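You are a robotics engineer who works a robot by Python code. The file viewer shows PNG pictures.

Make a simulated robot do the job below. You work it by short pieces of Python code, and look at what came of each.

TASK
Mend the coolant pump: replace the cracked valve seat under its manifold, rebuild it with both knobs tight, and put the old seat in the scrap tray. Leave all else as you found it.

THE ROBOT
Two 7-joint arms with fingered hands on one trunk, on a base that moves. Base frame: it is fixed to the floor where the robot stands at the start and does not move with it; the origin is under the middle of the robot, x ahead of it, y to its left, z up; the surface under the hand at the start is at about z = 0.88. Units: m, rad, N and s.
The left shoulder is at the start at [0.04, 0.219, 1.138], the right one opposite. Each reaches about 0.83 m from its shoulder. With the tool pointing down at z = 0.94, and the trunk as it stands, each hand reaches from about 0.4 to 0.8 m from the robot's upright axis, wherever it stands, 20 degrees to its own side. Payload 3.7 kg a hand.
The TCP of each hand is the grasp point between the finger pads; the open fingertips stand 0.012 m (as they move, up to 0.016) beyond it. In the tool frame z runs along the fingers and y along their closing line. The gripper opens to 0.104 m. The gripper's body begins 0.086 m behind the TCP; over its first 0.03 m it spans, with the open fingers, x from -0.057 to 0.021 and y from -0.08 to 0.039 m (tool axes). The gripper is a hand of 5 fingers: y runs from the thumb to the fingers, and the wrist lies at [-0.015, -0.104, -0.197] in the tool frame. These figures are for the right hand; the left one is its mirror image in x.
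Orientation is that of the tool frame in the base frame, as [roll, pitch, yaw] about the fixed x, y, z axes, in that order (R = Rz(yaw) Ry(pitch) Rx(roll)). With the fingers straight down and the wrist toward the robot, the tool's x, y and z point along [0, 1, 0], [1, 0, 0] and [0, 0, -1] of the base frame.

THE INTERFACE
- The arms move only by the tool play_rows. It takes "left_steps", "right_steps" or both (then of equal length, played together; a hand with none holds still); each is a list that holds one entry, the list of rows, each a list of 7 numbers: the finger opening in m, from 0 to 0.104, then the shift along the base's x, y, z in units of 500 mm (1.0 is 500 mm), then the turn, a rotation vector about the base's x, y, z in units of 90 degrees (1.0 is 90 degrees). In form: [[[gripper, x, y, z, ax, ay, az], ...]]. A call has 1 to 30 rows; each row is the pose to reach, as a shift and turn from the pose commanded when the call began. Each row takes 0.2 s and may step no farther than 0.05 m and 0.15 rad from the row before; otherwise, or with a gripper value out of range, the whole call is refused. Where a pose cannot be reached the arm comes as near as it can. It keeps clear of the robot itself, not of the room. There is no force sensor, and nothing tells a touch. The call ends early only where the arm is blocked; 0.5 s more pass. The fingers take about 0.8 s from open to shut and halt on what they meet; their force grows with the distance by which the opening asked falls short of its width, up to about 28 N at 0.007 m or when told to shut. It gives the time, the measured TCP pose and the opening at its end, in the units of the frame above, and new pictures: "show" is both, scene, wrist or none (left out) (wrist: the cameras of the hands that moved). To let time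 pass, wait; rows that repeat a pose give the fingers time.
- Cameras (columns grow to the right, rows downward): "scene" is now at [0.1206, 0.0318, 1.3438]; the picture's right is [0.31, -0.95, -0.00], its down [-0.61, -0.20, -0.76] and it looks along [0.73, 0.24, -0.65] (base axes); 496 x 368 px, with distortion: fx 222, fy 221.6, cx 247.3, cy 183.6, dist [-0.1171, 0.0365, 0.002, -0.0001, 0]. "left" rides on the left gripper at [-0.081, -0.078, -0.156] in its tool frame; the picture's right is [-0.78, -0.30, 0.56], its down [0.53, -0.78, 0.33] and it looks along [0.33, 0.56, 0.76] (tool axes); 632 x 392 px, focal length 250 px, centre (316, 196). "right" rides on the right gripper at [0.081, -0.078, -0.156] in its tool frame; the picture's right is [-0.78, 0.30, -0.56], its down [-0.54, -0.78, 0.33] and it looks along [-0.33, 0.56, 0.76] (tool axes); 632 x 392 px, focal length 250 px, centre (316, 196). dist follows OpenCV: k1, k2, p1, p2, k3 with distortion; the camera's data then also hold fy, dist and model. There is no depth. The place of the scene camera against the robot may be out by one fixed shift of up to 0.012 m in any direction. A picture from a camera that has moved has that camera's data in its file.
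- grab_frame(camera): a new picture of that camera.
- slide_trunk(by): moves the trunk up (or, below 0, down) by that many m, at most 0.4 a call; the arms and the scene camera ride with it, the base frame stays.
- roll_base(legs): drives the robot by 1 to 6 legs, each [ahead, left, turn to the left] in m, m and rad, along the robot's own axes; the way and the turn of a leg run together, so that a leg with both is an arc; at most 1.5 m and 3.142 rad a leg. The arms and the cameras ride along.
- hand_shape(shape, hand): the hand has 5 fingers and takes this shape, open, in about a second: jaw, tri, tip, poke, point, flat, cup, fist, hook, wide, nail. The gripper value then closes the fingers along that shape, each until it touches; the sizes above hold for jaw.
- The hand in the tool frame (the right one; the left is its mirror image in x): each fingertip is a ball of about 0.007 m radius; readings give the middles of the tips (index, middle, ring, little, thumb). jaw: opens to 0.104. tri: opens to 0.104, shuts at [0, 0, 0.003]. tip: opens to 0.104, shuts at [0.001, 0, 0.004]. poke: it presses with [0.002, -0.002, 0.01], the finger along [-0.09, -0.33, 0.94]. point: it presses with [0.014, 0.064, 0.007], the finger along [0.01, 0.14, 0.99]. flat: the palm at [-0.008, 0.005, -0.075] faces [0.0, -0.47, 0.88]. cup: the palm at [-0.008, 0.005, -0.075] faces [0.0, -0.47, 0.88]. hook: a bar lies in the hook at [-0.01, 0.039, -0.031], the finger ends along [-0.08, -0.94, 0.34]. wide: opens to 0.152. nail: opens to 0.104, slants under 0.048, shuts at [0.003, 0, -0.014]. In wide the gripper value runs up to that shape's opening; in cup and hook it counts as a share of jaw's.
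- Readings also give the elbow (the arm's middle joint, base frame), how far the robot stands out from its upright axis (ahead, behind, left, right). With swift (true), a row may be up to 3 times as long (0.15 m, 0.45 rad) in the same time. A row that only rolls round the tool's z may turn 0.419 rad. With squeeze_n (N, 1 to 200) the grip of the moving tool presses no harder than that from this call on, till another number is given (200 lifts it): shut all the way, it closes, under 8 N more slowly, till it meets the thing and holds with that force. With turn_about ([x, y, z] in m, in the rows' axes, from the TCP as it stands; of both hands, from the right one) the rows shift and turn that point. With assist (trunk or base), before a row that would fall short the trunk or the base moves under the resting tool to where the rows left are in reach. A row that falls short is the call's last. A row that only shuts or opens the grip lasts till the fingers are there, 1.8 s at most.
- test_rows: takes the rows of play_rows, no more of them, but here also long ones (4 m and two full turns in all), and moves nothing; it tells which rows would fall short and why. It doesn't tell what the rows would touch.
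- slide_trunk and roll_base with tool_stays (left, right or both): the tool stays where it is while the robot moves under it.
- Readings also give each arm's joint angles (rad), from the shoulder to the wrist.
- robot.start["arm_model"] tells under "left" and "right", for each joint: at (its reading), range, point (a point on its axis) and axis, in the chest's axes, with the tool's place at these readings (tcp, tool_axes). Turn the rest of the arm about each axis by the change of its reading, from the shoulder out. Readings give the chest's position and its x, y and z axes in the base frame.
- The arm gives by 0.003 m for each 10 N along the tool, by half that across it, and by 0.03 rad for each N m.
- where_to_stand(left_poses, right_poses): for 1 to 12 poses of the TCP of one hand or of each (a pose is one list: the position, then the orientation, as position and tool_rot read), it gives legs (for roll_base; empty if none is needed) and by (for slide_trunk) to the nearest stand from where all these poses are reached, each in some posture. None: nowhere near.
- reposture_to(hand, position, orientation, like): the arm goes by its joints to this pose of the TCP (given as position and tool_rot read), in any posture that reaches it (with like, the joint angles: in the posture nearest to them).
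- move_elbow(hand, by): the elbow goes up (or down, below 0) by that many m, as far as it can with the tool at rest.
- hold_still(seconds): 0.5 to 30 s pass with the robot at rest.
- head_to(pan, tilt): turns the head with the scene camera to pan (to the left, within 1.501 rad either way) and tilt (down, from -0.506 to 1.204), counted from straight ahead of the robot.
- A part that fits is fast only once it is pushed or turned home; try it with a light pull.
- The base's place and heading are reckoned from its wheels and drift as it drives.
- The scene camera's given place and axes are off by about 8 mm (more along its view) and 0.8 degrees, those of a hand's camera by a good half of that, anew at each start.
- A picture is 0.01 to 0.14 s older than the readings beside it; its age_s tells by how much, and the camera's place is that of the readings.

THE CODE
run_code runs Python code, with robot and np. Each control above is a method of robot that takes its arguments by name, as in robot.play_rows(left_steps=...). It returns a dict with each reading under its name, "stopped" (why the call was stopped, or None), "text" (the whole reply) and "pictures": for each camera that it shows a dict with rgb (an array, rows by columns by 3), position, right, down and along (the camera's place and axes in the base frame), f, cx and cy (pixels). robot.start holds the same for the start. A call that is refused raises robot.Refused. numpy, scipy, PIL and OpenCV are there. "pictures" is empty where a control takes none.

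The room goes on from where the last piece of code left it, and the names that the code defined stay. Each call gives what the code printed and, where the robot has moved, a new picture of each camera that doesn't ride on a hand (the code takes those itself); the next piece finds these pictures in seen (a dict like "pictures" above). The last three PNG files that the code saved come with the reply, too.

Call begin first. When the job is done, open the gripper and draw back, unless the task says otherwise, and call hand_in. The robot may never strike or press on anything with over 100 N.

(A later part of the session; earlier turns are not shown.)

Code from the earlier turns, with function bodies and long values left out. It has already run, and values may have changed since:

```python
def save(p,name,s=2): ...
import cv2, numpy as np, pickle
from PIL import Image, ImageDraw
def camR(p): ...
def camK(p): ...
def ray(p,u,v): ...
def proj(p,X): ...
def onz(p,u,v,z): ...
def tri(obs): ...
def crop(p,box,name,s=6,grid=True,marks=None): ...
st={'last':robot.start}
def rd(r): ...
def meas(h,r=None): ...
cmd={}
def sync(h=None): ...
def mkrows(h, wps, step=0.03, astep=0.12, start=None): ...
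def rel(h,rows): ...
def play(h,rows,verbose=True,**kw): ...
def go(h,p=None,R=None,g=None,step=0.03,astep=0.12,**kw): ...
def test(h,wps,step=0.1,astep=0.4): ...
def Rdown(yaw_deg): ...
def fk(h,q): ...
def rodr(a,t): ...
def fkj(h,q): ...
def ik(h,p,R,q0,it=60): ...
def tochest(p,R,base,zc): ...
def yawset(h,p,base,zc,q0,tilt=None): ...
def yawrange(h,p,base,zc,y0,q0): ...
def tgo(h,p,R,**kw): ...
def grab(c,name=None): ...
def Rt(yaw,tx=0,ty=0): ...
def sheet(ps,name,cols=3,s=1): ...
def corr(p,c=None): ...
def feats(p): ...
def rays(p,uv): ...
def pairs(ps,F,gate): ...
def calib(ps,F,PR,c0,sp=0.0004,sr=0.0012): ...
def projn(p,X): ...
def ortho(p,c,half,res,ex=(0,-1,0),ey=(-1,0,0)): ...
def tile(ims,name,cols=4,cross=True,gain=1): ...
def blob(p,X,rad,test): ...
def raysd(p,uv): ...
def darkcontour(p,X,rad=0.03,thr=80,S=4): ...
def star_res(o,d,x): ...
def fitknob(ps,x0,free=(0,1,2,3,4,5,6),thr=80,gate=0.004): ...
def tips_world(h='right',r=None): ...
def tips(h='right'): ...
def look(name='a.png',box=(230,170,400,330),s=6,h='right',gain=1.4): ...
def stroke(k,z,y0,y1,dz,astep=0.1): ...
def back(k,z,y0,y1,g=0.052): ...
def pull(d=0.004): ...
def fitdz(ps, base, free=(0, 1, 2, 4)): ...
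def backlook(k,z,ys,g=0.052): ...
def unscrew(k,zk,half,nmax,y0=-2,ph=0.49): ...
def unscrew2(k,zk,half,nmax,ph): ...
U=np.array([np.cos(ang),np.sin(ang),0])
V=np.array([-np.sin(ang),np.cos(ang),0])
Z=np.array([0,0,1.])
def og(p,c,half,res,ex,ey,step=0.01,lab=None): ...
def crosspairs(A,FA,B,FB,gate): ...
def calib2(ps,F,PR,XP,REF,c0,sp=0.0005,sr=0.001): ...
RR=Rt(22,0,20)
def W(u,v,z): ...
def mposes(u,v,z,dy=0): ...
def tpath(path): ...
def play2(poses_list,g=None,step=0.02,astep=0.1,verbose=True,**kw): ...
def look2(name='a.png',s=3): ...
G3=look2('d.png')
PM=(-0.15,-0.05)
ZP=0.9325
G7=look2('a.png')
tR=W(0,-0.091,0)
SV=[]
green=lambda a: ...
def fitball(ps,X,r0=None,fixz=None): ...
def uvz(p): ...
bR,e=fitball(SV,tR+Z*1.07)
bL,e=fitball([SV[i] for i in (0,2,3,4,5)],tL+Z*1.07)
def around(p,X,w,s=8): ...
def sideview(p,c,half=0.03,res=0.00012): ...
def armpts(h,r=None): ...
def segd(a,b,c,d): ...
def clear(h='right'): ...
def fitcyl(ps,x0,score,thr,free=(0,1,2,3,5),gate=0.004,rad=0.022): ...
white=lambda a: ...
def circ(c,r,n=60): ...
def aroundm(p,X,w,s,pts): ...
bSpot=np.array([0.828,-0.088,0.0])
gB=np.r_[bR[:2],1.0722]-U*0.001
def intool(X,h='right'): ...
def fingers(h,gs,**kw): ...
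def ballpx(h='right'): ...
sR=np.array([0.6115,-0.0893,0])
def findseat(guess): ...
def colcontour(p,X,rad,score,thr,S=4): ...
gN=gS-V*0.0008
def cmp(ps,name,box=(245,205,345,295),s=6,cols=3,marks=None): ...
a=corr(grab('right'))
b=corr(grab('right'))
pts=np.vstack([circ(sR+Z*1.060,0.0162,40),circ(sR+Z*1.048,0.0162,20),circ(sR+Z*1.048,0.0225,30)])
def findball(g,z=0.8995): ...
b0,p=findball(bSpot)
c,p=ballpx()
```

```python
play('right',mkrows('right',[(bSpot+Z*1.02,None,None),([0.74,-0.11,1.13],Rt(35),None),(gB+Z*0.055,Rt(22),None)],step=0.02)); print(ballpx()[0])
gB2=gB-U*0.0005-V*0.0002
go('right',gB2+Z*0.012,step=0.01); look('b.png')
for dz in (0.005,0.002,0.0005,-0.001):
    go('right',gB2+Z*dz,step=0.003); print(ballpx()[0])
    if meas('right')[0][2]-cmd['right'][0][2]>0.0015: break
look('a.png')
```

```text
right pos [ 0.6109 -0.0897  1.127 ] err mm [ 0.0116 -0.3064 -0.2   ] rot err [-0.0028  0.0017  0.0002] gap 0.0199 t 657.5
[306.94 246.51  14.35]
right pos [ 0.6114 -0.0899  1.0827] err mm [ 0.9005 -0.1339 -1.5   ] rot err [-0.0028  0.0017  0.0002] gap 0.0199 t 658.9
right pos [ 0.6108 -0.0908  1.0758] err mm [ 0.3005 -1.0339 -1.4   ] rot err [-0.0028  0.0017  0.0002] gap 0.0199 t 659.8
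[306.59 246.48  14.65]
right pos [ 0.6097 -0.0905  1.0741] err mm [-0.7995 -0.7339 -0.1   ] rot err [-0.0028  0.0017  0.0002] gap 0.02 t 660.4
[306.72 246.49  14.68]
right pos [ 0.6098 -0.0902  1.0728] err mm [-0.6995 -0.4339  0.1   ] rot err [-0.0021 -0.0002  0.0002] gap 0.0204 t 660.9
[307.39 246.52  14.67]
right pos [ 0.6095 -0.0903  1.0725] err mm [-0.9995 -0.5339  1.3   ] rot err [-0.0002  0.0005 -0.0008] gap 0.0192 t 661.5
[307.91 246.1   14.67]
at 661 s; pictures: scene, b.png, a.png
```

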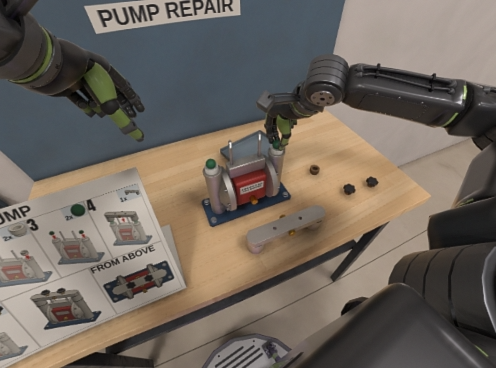

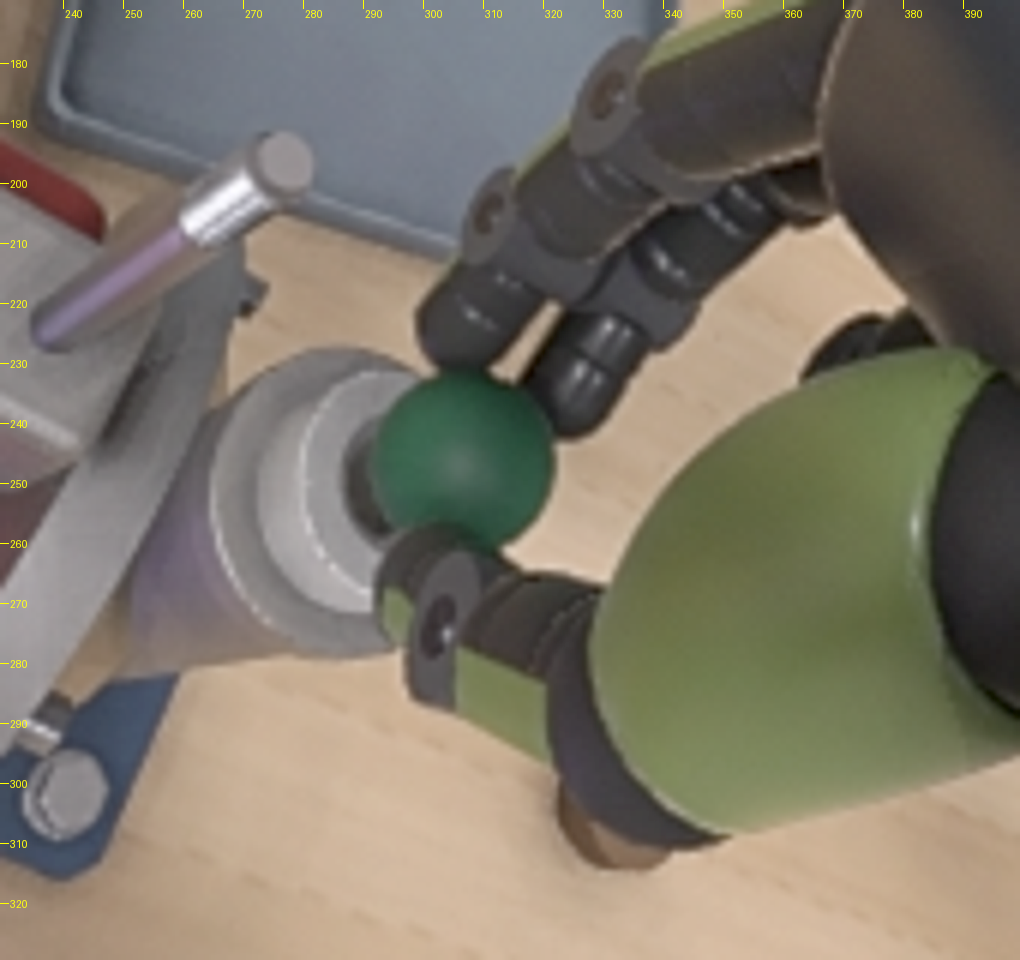

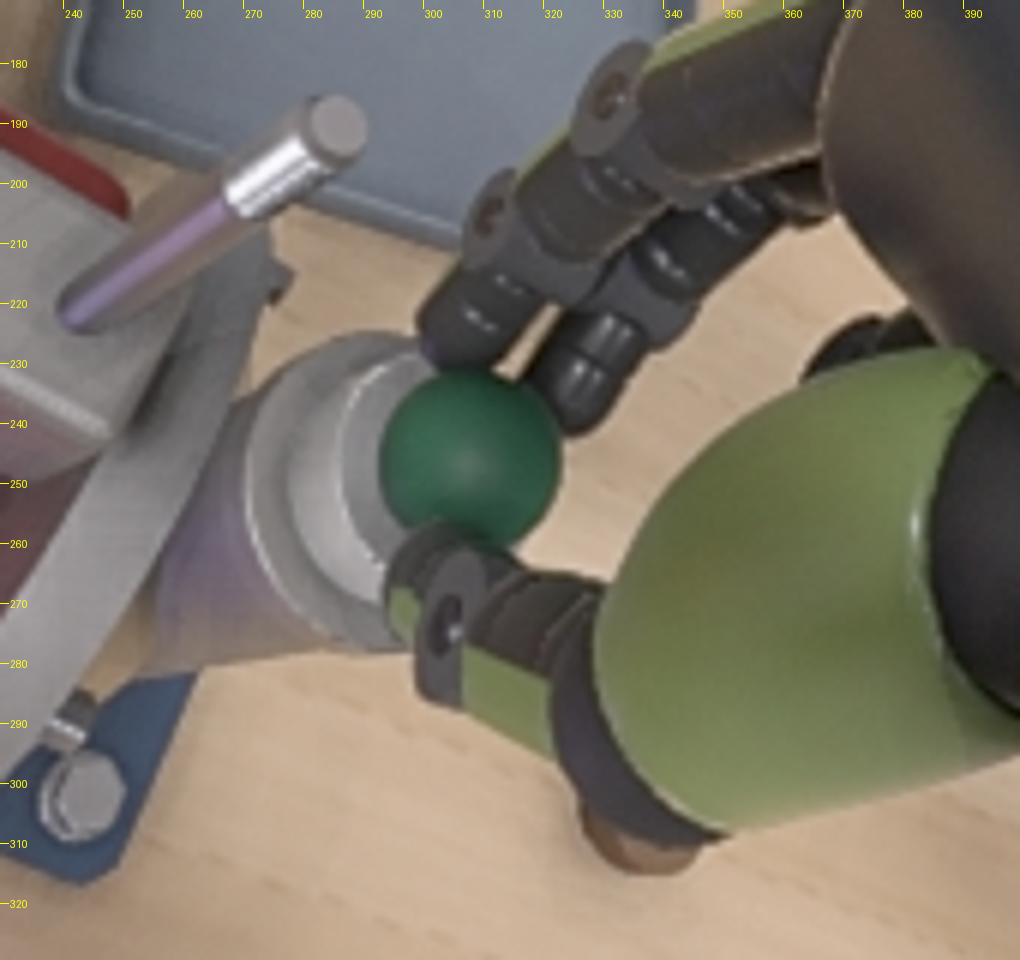

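```python
go('right',gB2)
fingers('right',(0.014,0.018,0.022,0.026,0.030,0.036,0.042))
go('right',gB2+Z*0.03,step=0.01); a=corr(grab('right'))
go('right',gB2+Z*0.08,step=0.02); b=corr(grab('right'))
go('right',tR+Z*1.13-V*0.01,Rt(80,-25,-15),astep=0.14); c=corr(grab('right'))
x,e=fitball([a,b,c],bR[:3]); print(x,uvz(x),e); x,e=fitball([b,c],bL[:3]); print(x,uvz(x),e)
crop(c,(150,80,320,330),'a.png',4)
go('right',W(-0.03,-0.13,1.17),RR,g=0.062,astep=0.14,squeeze_n=200)
play2([mposes(-0.07,-0.01,1.17)],step=0.025)
play2([mposes(*PM,1.07),mposes(*PM,0.98)],step=0.02)
print(st['last']['left_elbow'],st['last']['right_elbow'])
pl,pr=look2('b.png')
tile([og(p,W(PM[0],PM[1],0.939),(0.12,0.04),0.0003,-V,-U) for p in (pl,pr,G7[0],G7[1])],'c.png',2)
```

```text
right pos [ 0.6097 -0.0901  1.0727] err mm [-0.7995 -0.3339  0.5   ] rot err [-0.0006  0.0015 -0.0008] gap 0.0189 t 661.8
right pos [ 0.611  -0.0896  1.0731] err mm [0.5005 0.1661 0.9   ] rot err [-0.0017  0.0043 -0.0008] gap 0.0408 t 664.2
right pos [ 0.6101 -0.0896  1.1021] err mm [-0.3995  0.1661 -0.1   ] rot err [-0.0017  0.0043 -0.0008] gap 0.0409 t 665.2
right pos [ 0.6092 -0.09    1.153 ] err mm [-1.2995 -0.2339  0.8   ] rot err [-0.0017  0.0043 -0.0008] gap 0.0409 t 666.1
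right pos [ 0.6171 -0.1014  1.1292] err mm [ 0.5064  0.3624 -0.8   ] rot err [-0.001   0.004  -0.0035] gap 0.0409 t 668.3
[ 0.6125 -0.0902  1.0674  0.0116] [ 0.0005 -0.0887  1.0674] 0.17488295592488906
[0.5455 0.0737 1.0661 0.0117] [-0.0003  0.0883  1.0661] 0.14752150660400815
right pos [ 0.5995 -0.1394  1.1694] err mm [-0.1247  0.4814 -0.6   ] rot err [-0.0026 -0.0017 -0.003 ] gap 0.0601 t 670.5
left uvz [-0.071   0.0685  1.1703] err [-1.   0.5  0.3] rot [ 1.  1. -2.] gap 0.0605 [[-9.6, 37.5, 5.2], [8.7, 38.0, 4.5], [0.6, -39.2, 2.5]]
right uvz [-0.0711 -0.0885  1.1687] err [-1.1 -0.5 -1.3] rot [-3.  0. -3.] gap 0.0601 [[8.8, 38.8, 3.8], [-9.5, 38.2, 4.7], [-0.6, -38.6, 3.2]]
left uvz [-0.1495  0.0297  0.9799] err [ 0.5  1.7 -0.1] rot [ 1.  1. -2.] gap 0.0605 [[-9.6, 37.5, 5.2], [8.7, 38.0, 4.5], [0.6, -39.2, 2.5]]
right uvz [-0.151  -0.1289  0.9809] err [-1.  -0.9  0.9] rot [-2.  1. -3.] gap 0.0601 [[8.8, 38.8, 3.8], [-9.5, 38.2, 4.7], [-0.6, -38.6, 3.2]]
[0.2507, 0.2926, 1.148] [0.2086, -0.5008, 1.1939]
at 676 s; pictures: scene, a.png, b.png, c.png
```

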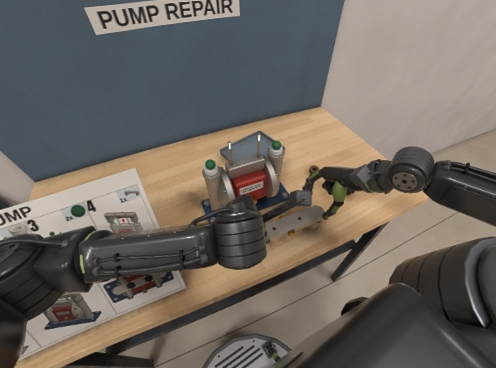

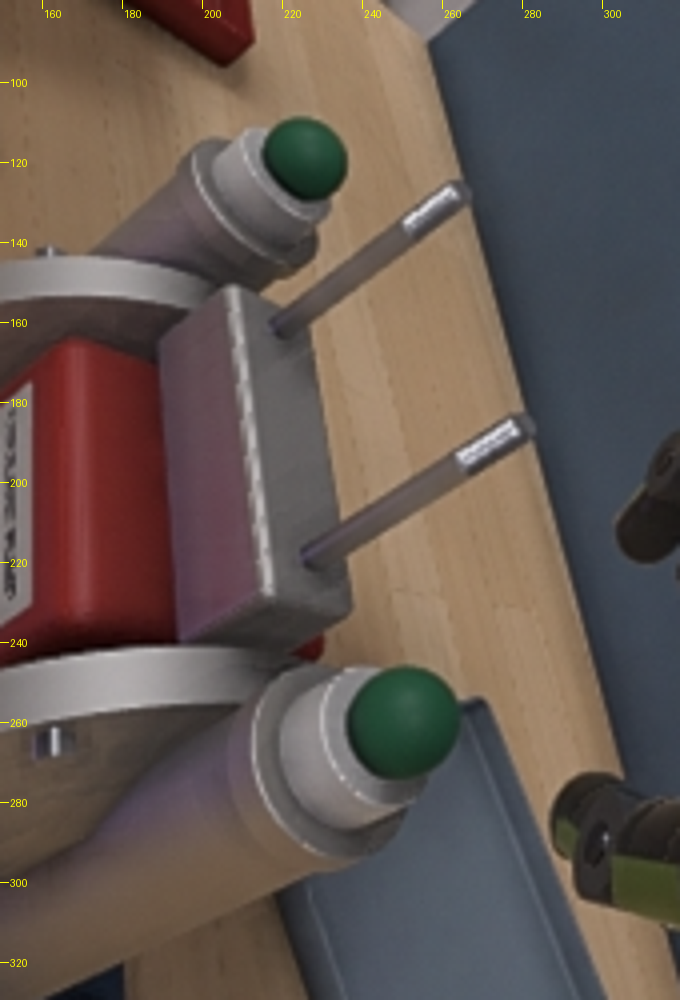

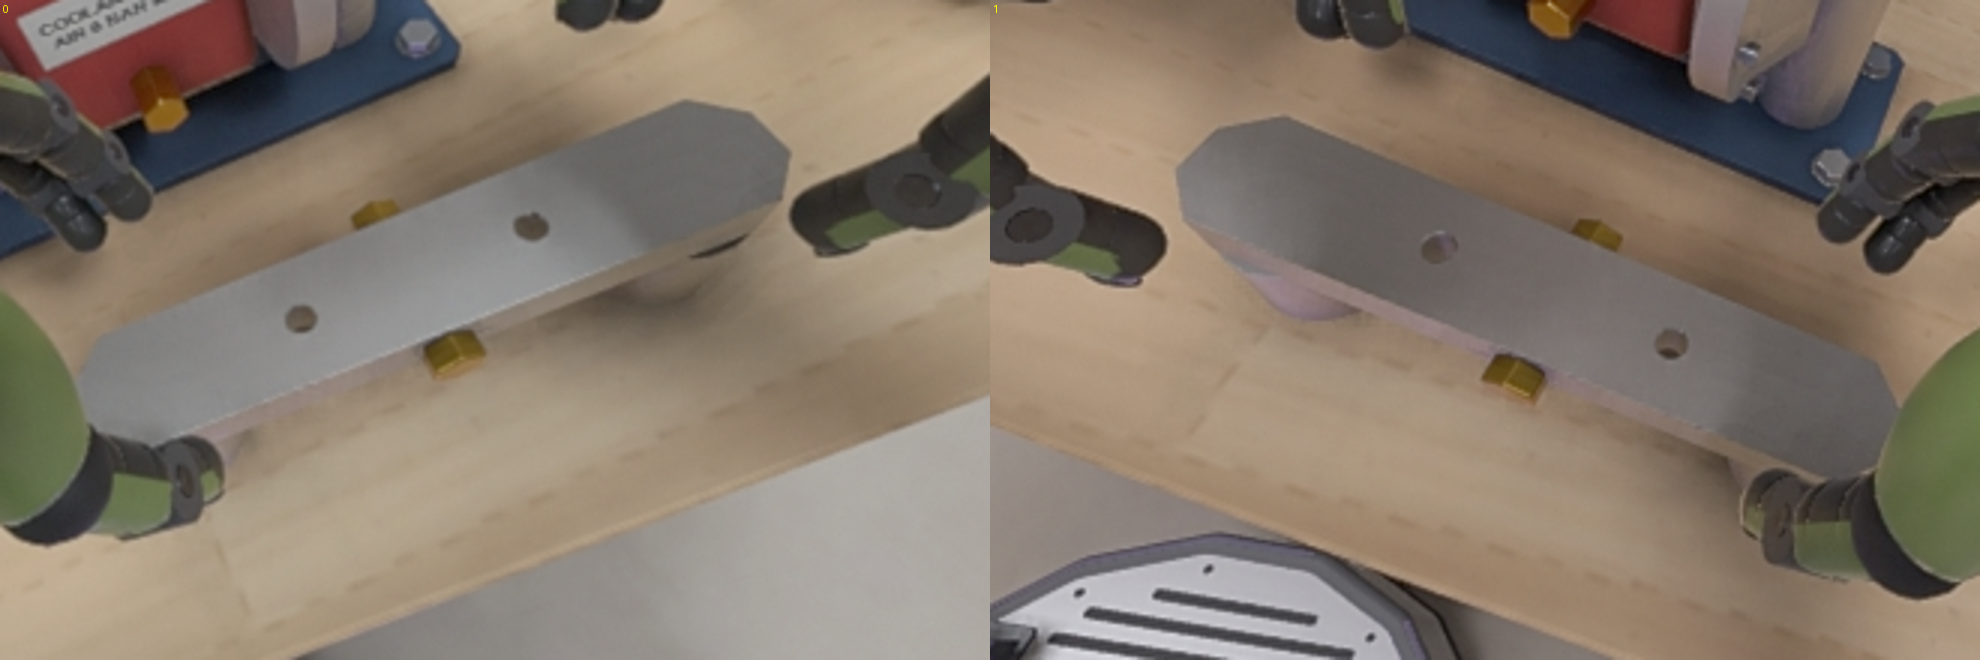

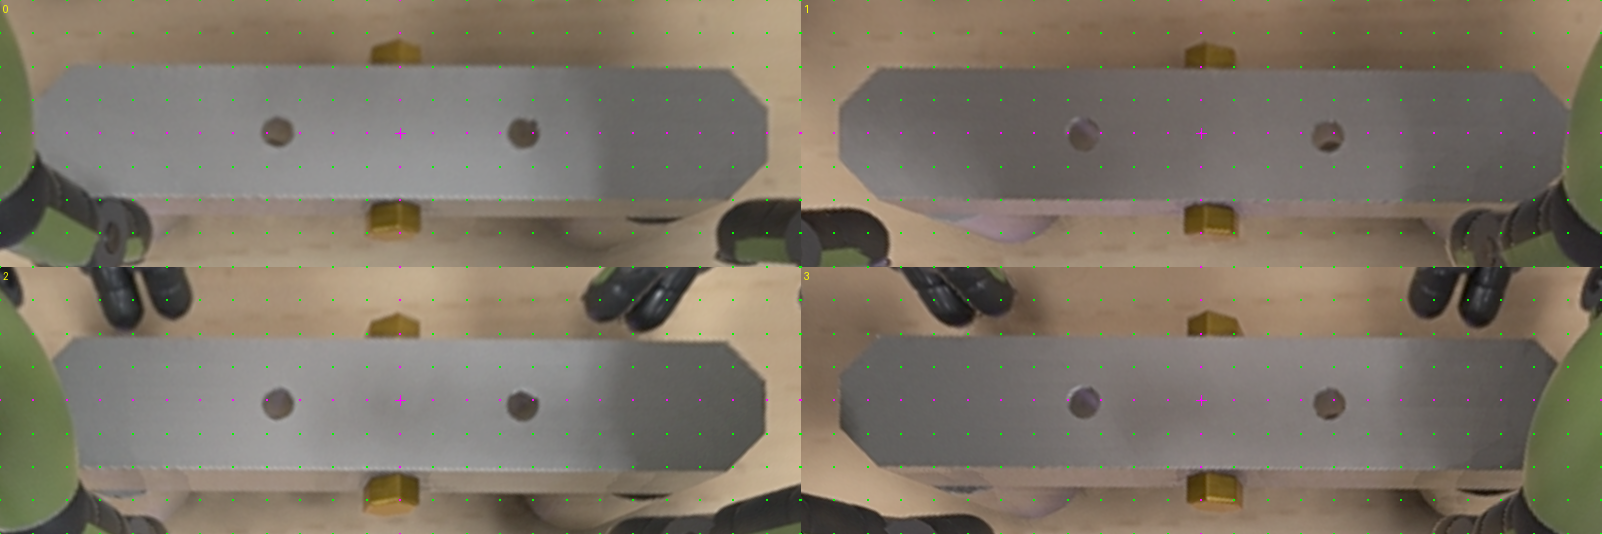

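```python
play2([mposes(PM[0],PM[1]-0.0005,ZP)],step=0.01)
play2([dict(mposes(PM[0],PM[1]-0.0005,ZP),g=g) for g in (0.05,0.044,0.038,0.032)])
play2([mposes(PM[0],PM[1]-0.0005,ZP)],g=0.0)
play2([mposes(*PM,ZP+0.015)],step=0.003)
H0=look2('a.png')
play2([mposes(*PM,1.07),mposes(-0.07,-0.01,1.165)],step=0.015)
play2([mposes(0,0,1.165)],step=0.01)
H1=look2('b.png')
r=rd(robot.head_to(pan=-0.5,tilt=0.55))
```

```text
left uvz [-0.1488  0.0278  0.9311] err [ 1.2  0.3 -1.4] rot [ 1.  1. -2.] gap 0.0605 [[-9.6, 37.5, 5.2], [8.7, 38.0, 4.5], [0.6, -39.2, 2.5]]
right uvz [-0.1495 -0.1284  0.9327] err [0.5 0.1 0.2] rot [-2.  1. -1.] gap 0.0601 [[8.8, 38.8, 3.8], [-9.5, 38.2, 4.7], [-0.6, -38.6, 3.2]]
left uvz [-0.1497  0.0278  0.9319] err [ 0.3  0.3 -0.6] rot [ 1.  1. -2.] gap 0.0334 [[-8.3, 25.0, 3.9], [8.8, 24.9, 2.6], [0.0, -23.7, 3.2]]
right uvz [-0.1497 -0.1287  0.9329] err [ 0.3 -0.2  0.4] rot [-2.  1. -1.] gap 0.0332 [[9.0, 24.8, 4.2], [-7.8, 24.7, 3.4], [0.0, -24.2, 3.1]]
left uvz [-0.1497  0.028   0.9325] err [0.3 0.5 0. ] rot [1. 1. 0.] gap 0.0316 [[-9.7, 24.9, 3.7], [8.8, 25.2, 4.1], [0.0, -23.7, 3.2]]
right uvz [-0.1489 -0.1295  0.933 ] err [ 1.1 -1.   0.5] rot [-2.  1. -1.] gap 0.0303 [[9.5, 24.0, 4.0], [-9.4, 24.0, 4.1], [0.7, -25.8, 1.7]]
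left uvz [-0.1503  0.0282  0.9467] err [-0.3  0.2 -0.8] rot [ 4.  0. -0.] gap 0.0315 [[-9.7, 24.9, 3.7], [8.8, 25.2, 4.1], [0.0, -23.7, 3.2]]
right uvz [-0.1497 -0.1286  0.9465] err [ 0.3 -0.6 -1. ] rot [-3.  0. -1.] gap 0.0291 [[8.1, 23.2, 3.8], [-10.2, 24.2, 4.4], [0.7, -25.8, 1.7]]
left uvz [-0.07    0.0692  1.166 ] err [0.  1.2 1. ] rot [ 2.  3. -4.] gap 0.0314 [[-9.0, 24.2, 4.2], [8.3, 23.6, 4.0], [-0.5, -23.5, 2.5]]
right uvz [-0.0686 -0.089   1.1645] err [ 1.4 -1.  -0.5] rot [-2.  2. -5.] gap 0.0291 [[8.1, 23.2, 3.8], [-10.2, 24.2, 4.4], [-1.2, -24.8, 2.7]]
left uvz [-0.0003  0.0787  1.1648] err [-0.3  0.7 -0.2] rot [ 0.  2. -7.] gap 0.0306 [[-9.0, 24.2, 4.2], [8.3, 23.6, 4.0], [-0.5, -23.5, 2.5]]
right uvz [-0.0004 -0.0783  1.164 ] err [-0.4 -0.3 -1. ] rot [-1.  0. -6.] gap 0.0294 [[8.1, 23.2, 3.8], [-8.8, 23.7, 4.3], [0.0, -24.0, 3.2]]
at 691 s; pictures: scene, a.png, b.png
```

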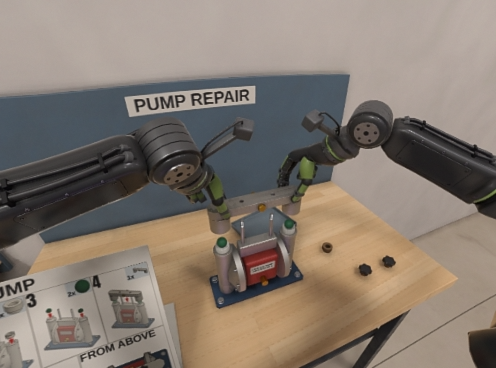

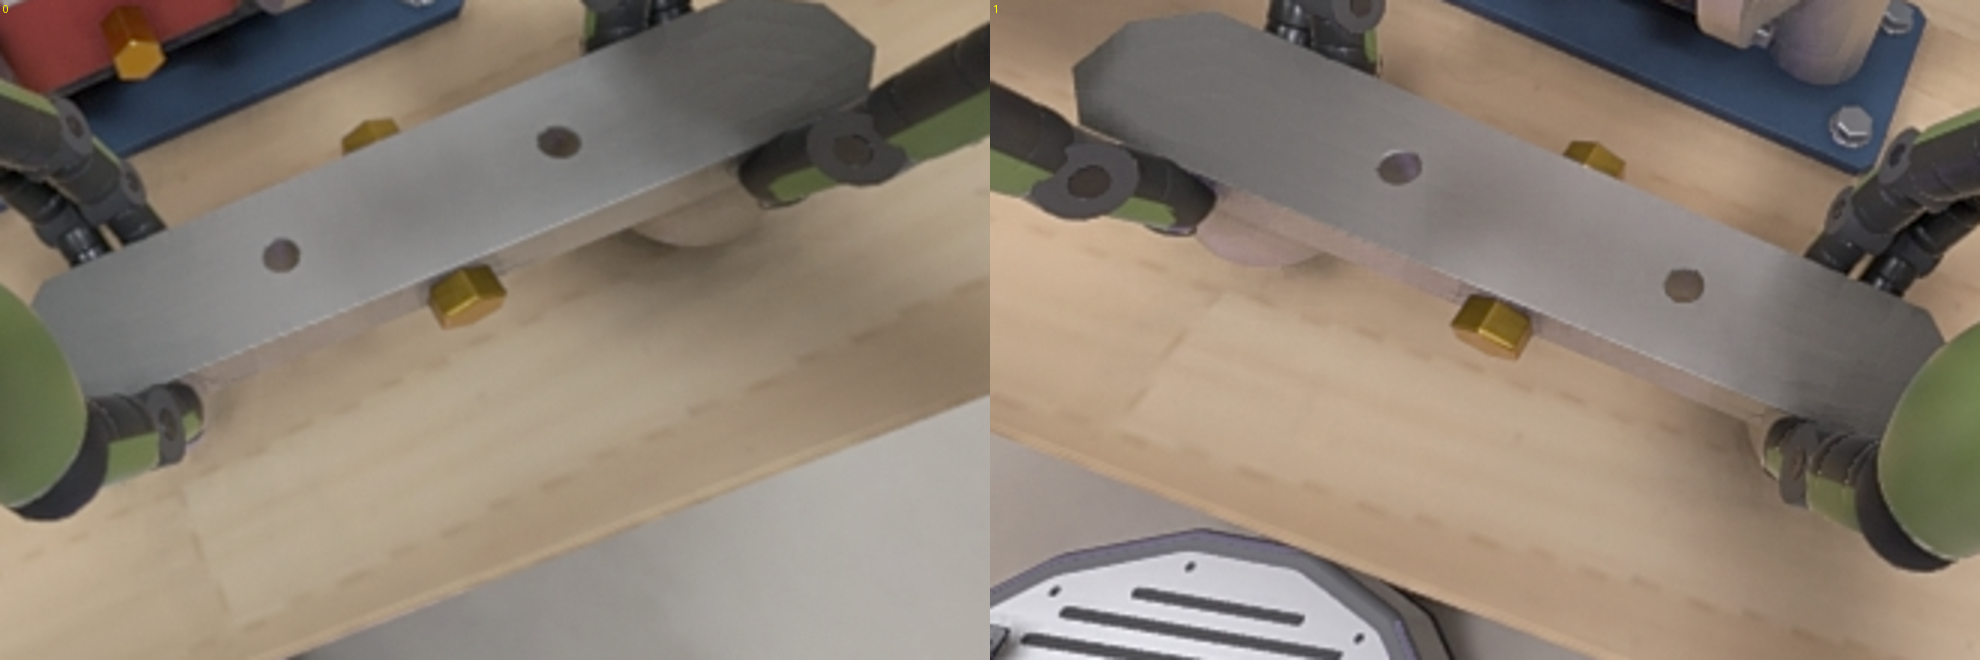

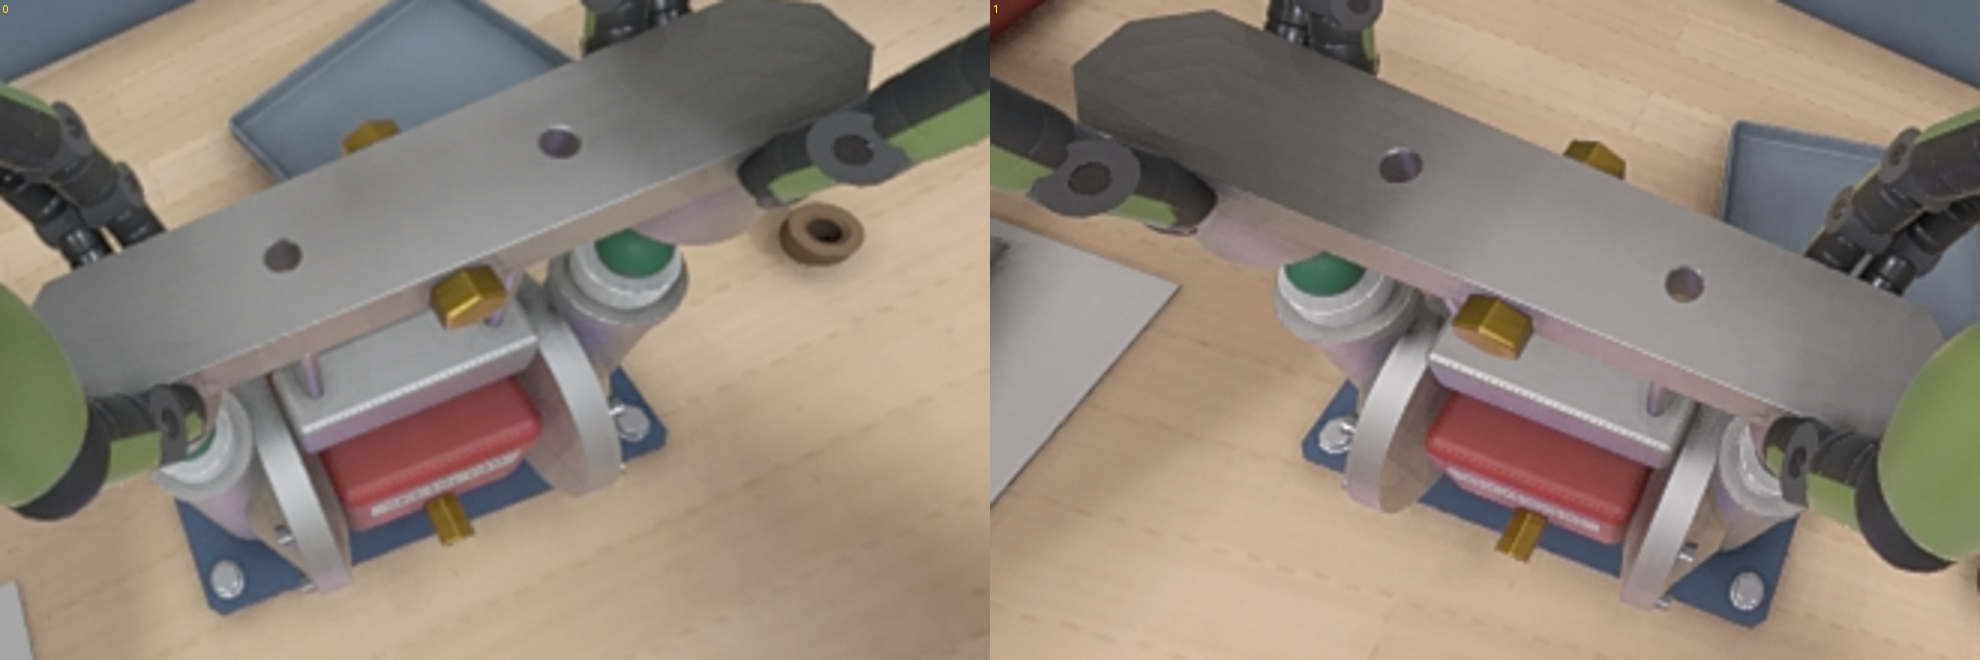

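```python
def azim(p,xy,z0,z1,half=0.012,res=0.0001,resz=0.0004):
    # picture on the vertical plane through xy facing the camera: verticals stay vertical
    c=np.r_[xy[:2],0]; d=c-p['position'];d[2]=0;d/=np.linalg.norm(d); ex=np.cross(d,Z)
    a=np.arange(-half,half+1e-9,res); zz=np.arange(z1,z0,-resz); A,Zz=np.meshgrid(a,zz)
    X=c+A[...,None]*ex+Zz[...,None]*Z; uv=projn(p,X).astype(np.float32)
    im=cv2.remap(p['rgb'],uv[...,0],uv[...,1],cv2.INTER_CUBIC); im=(255*(im/255.)**(1/1.2)).astype(np.uint8)
    t=Image.fromarray(im); dr=ImageDraw.Draw(t)
    for k in (-4,0,4):
        x=(k*0.001+half)/res
        for y in range(0,im.shape[0],8): dr.point([x,y],fill=(255,0,255) if k==0 else (0,255,0))
    return np.array(t),ex
sL_,sR_=W(0,0.037,0),W(0,-0.037,0)
def azsheet(sets,name,ztop):
    ims=[]
    for (pl,pr),zt in zip(sets,ztop):
        for p in (pl,pr):
            for s in (sL_,sR_): ims.append(azim(p,s,zt-0.13,zt+0.03,resz=0.00025)[0])
    tile(ims,name,8,False)
play2([mposes(0,0,1.1375)],step=0.005)
H2=look2('b.png')
azsheet([H2,G3],'a.png',[1.143,1.148])
crop(grab('scene'),(195,150,315,270),'c.png',8)
```

```text
left uvz [0.0001 0.0783 1.1362] err [ 0.1  0.3 -1.3] rot [ 1.  3. -4.] gap 0.0306 [[-9.0, 24.2, 4.2], [8.3, 23.6, 4.0], [-0.5, -23.5, 2.5]]
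right uvz [ 0.0001 -0.0793  1.1366] err [ 0.1 -1.3 -0.9] rot [-3. -1. -4.] gap 0.0288 [[8.1, 23.2, 3.8], [-8.8, 23.7, 4.3], [0.0, -24.0, 3.2]]
at 692 s; pictures: scene, b.png, a.png, c.png
```

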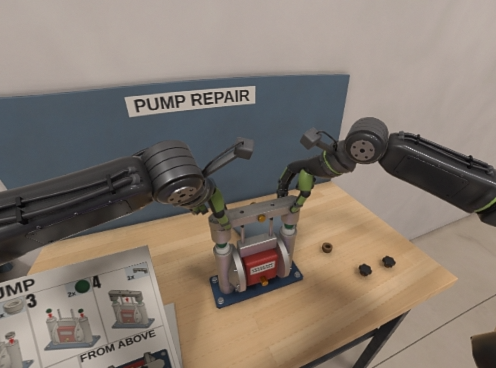

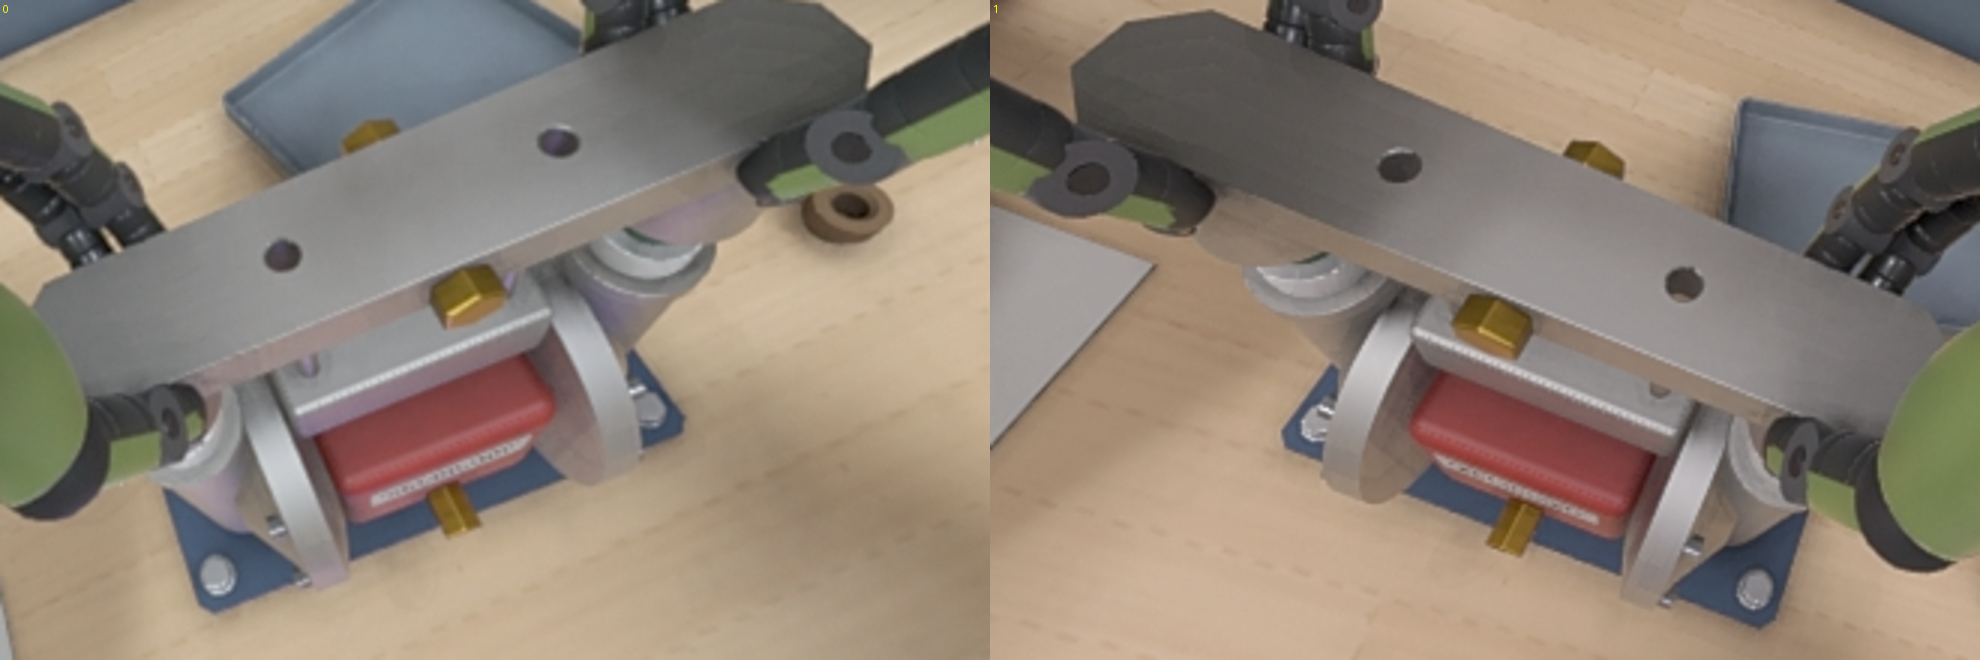

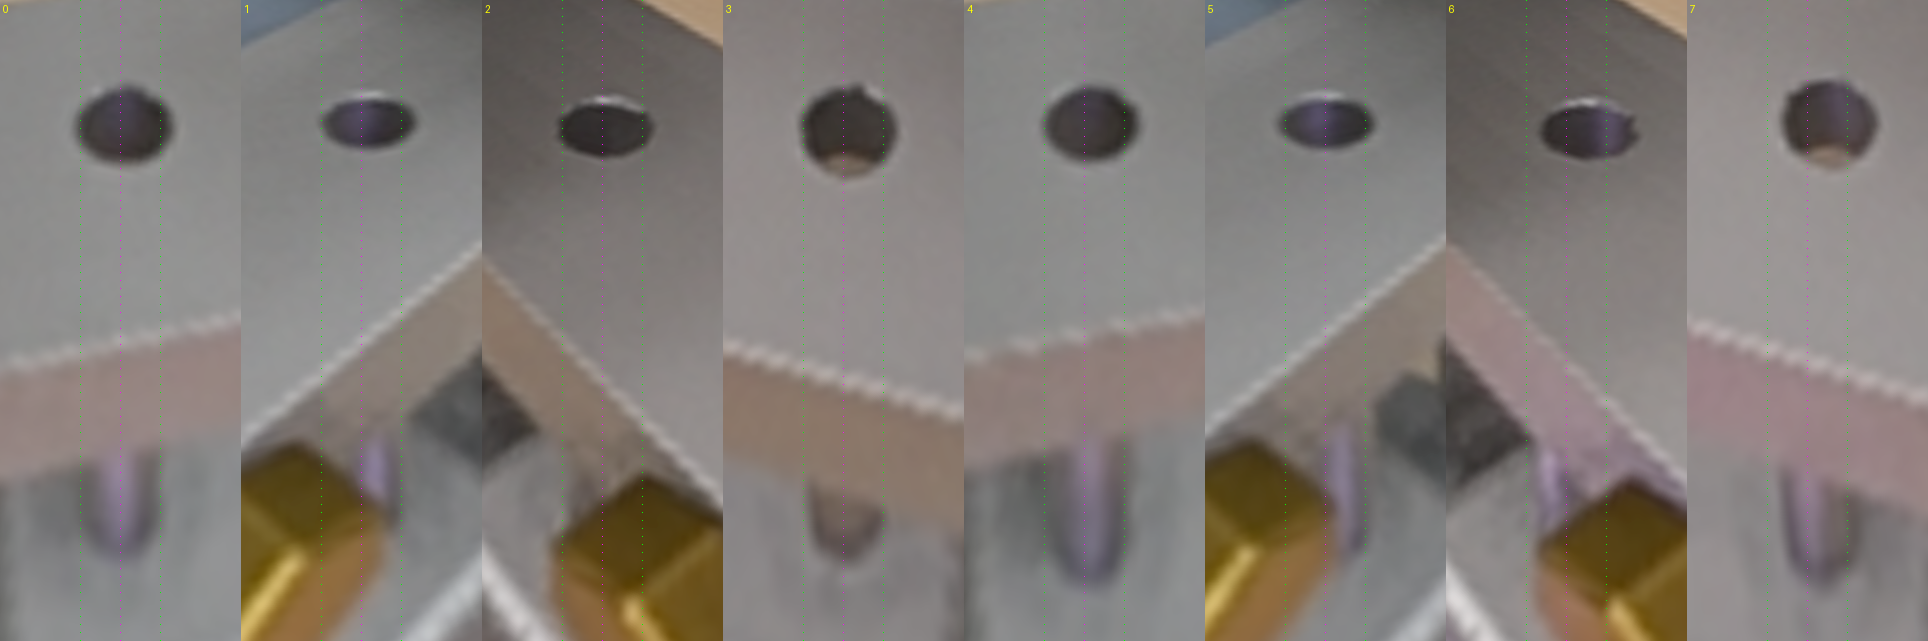

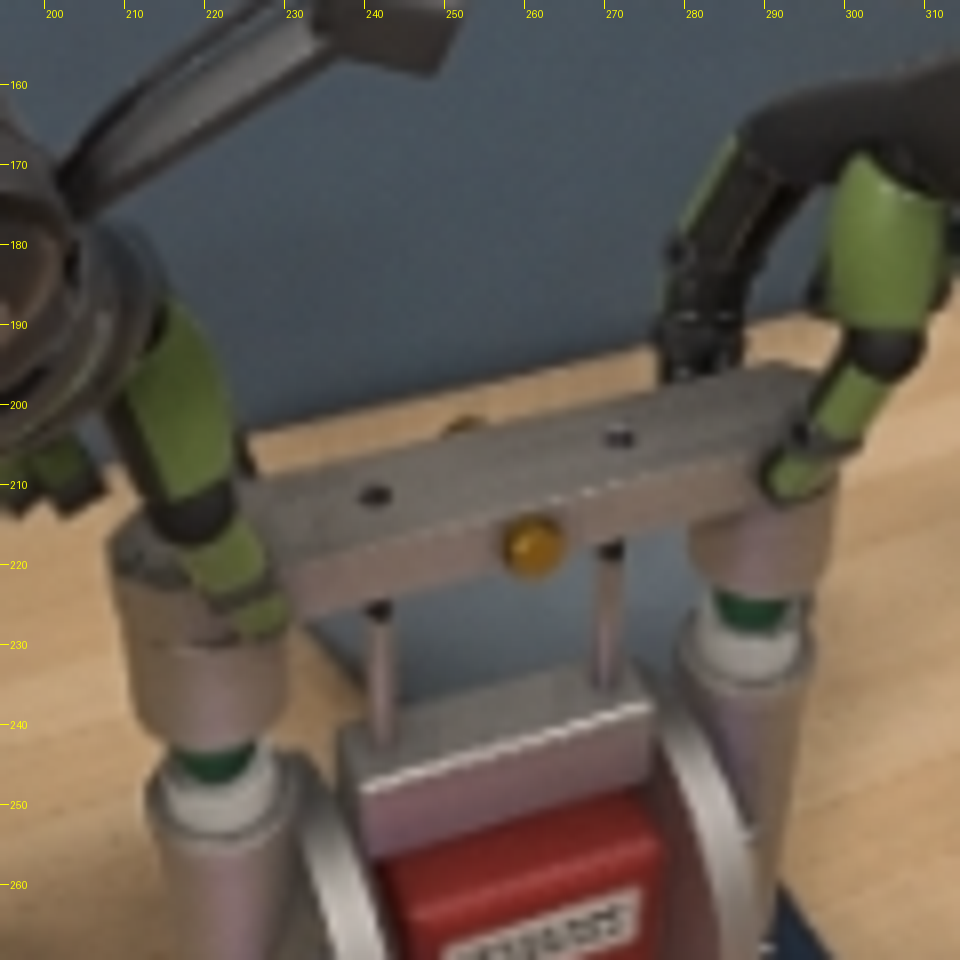

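```python
def lower(zs,u=0,v=0.0003,dy=0,lim=0.0015):
    for z in zs:
        play2([mposes(u,v,z,dy)],step=0.0015,verbose=False)
        e={h:(meas(h)[0]-cmd[h][0]) for h in cmd}
        print(round(z,4),{h:(np.array([e[h]@U,e[h]@V,e[h][2]])*1000).round(1).tolist() for h in e})
        if max(e[h][2] for h in e)>lim: print('held up'); return False
    return True
ok=lower([1.135,1.133,1.131,1.129,1.127,1.125,1.122])
H3=look2('b.png')
```

```text
1.135 {'left': [0.8, -0.7, 0.1], 'right': [0.5, -0.1, -0.4]}
1.133 {'left': [-1.2, 1.5, 1.2], 'right': [-0.2, -0.2, -1.0]}
1.131 {'left': [0.1, 0.5, 0.8], 'right': [0.3, -0.4, 0.1]}
1.129 {'left': [0.2, 1.2, -0.5], 'right': [0.3, 0.8, -0.1]}
1.127 {'left': [0.3, 1.2, -0.3], 'right': [0.5, 0.9, -0.8]}
1.125 {'left': [0.8, 0.4, -0.8], 'right': [-0.3, -0.3, -0.6]}
1.122 {'left': [0.0, 0.1, -1.6], 'right': [0.8, 0.1, -1.1]}
at 699 s; pictures: scene, b.png
```

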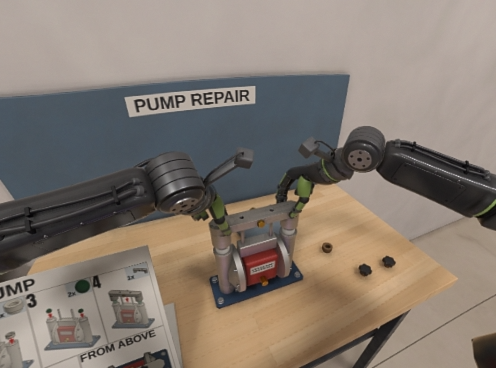

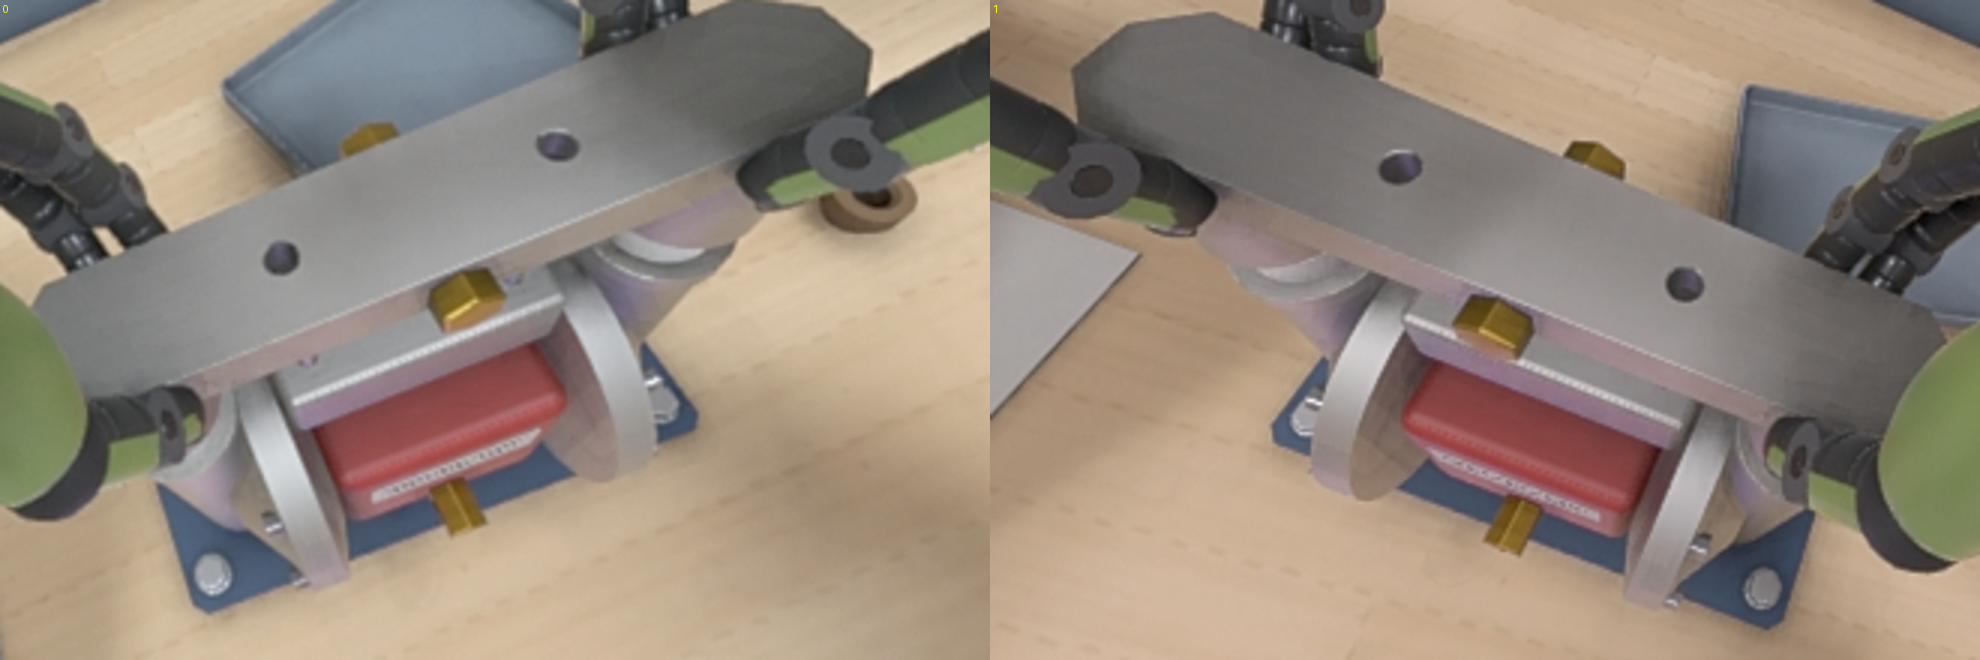

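```python
ok=lower([1.118,1.115,1.112,1.110,1.108,1.106,1.104,1.102,1.100,1.098,1.0965,1.095],lim=0.002)
H4=look2('b.png')
crop(grab('scene'),(195,170,315,290),'c.png',8)
```

```text
1.118 {'left': [0.3, -0.1, -0.2], 'right': [-0.3, -0.1, -1.6]}
1.115 {'left': [-0.2, -1.1, -0.8], 'right': [0.1, 0.1, -0.1]}
1.112 {'left': [-0.1, 0.6, 1.9], 'right': [1.1, -0.8, -0.1]}
1.11 {'left': [-0.1, -1.4, -0.7], 'right': [0.2, -0.8, -0.3]}
1.108 {'left': [-0.7, 0.5, -0.2], 'right': [-0.6, -0.9, -0.5]}
1.106 {'left': [0.4, -0.5, 0.3], 'right': [0.1, -0.6, -0.6]}
1.104 {'left': [-0.7, 1.4, 0.8], 'right': [0.6, 0.4, 0.6]}
1.102 {'left': [0.6, -0.4, 0.2], 'right': [-0.1, -0.5, -0.6]}
1.1 {'left': [0.1, 0.7, 0.7], 'right': [0.6, -1.0, 0.0]}
1.098 {'left': [1.1, 0.4, 0.3], 'right': [1.8, 0.9, -0.3]}
1.0965 {'left': [1.0, 0.4, 1.6], 'right': [1.7, 0.9, 1.0]}
1.095 {'left': [1.1, 0.6, 2.9], 'right': [1.6, 0.8, 2.3]}
held up
at 707 s; pictures: scene, b.png, c.png
```

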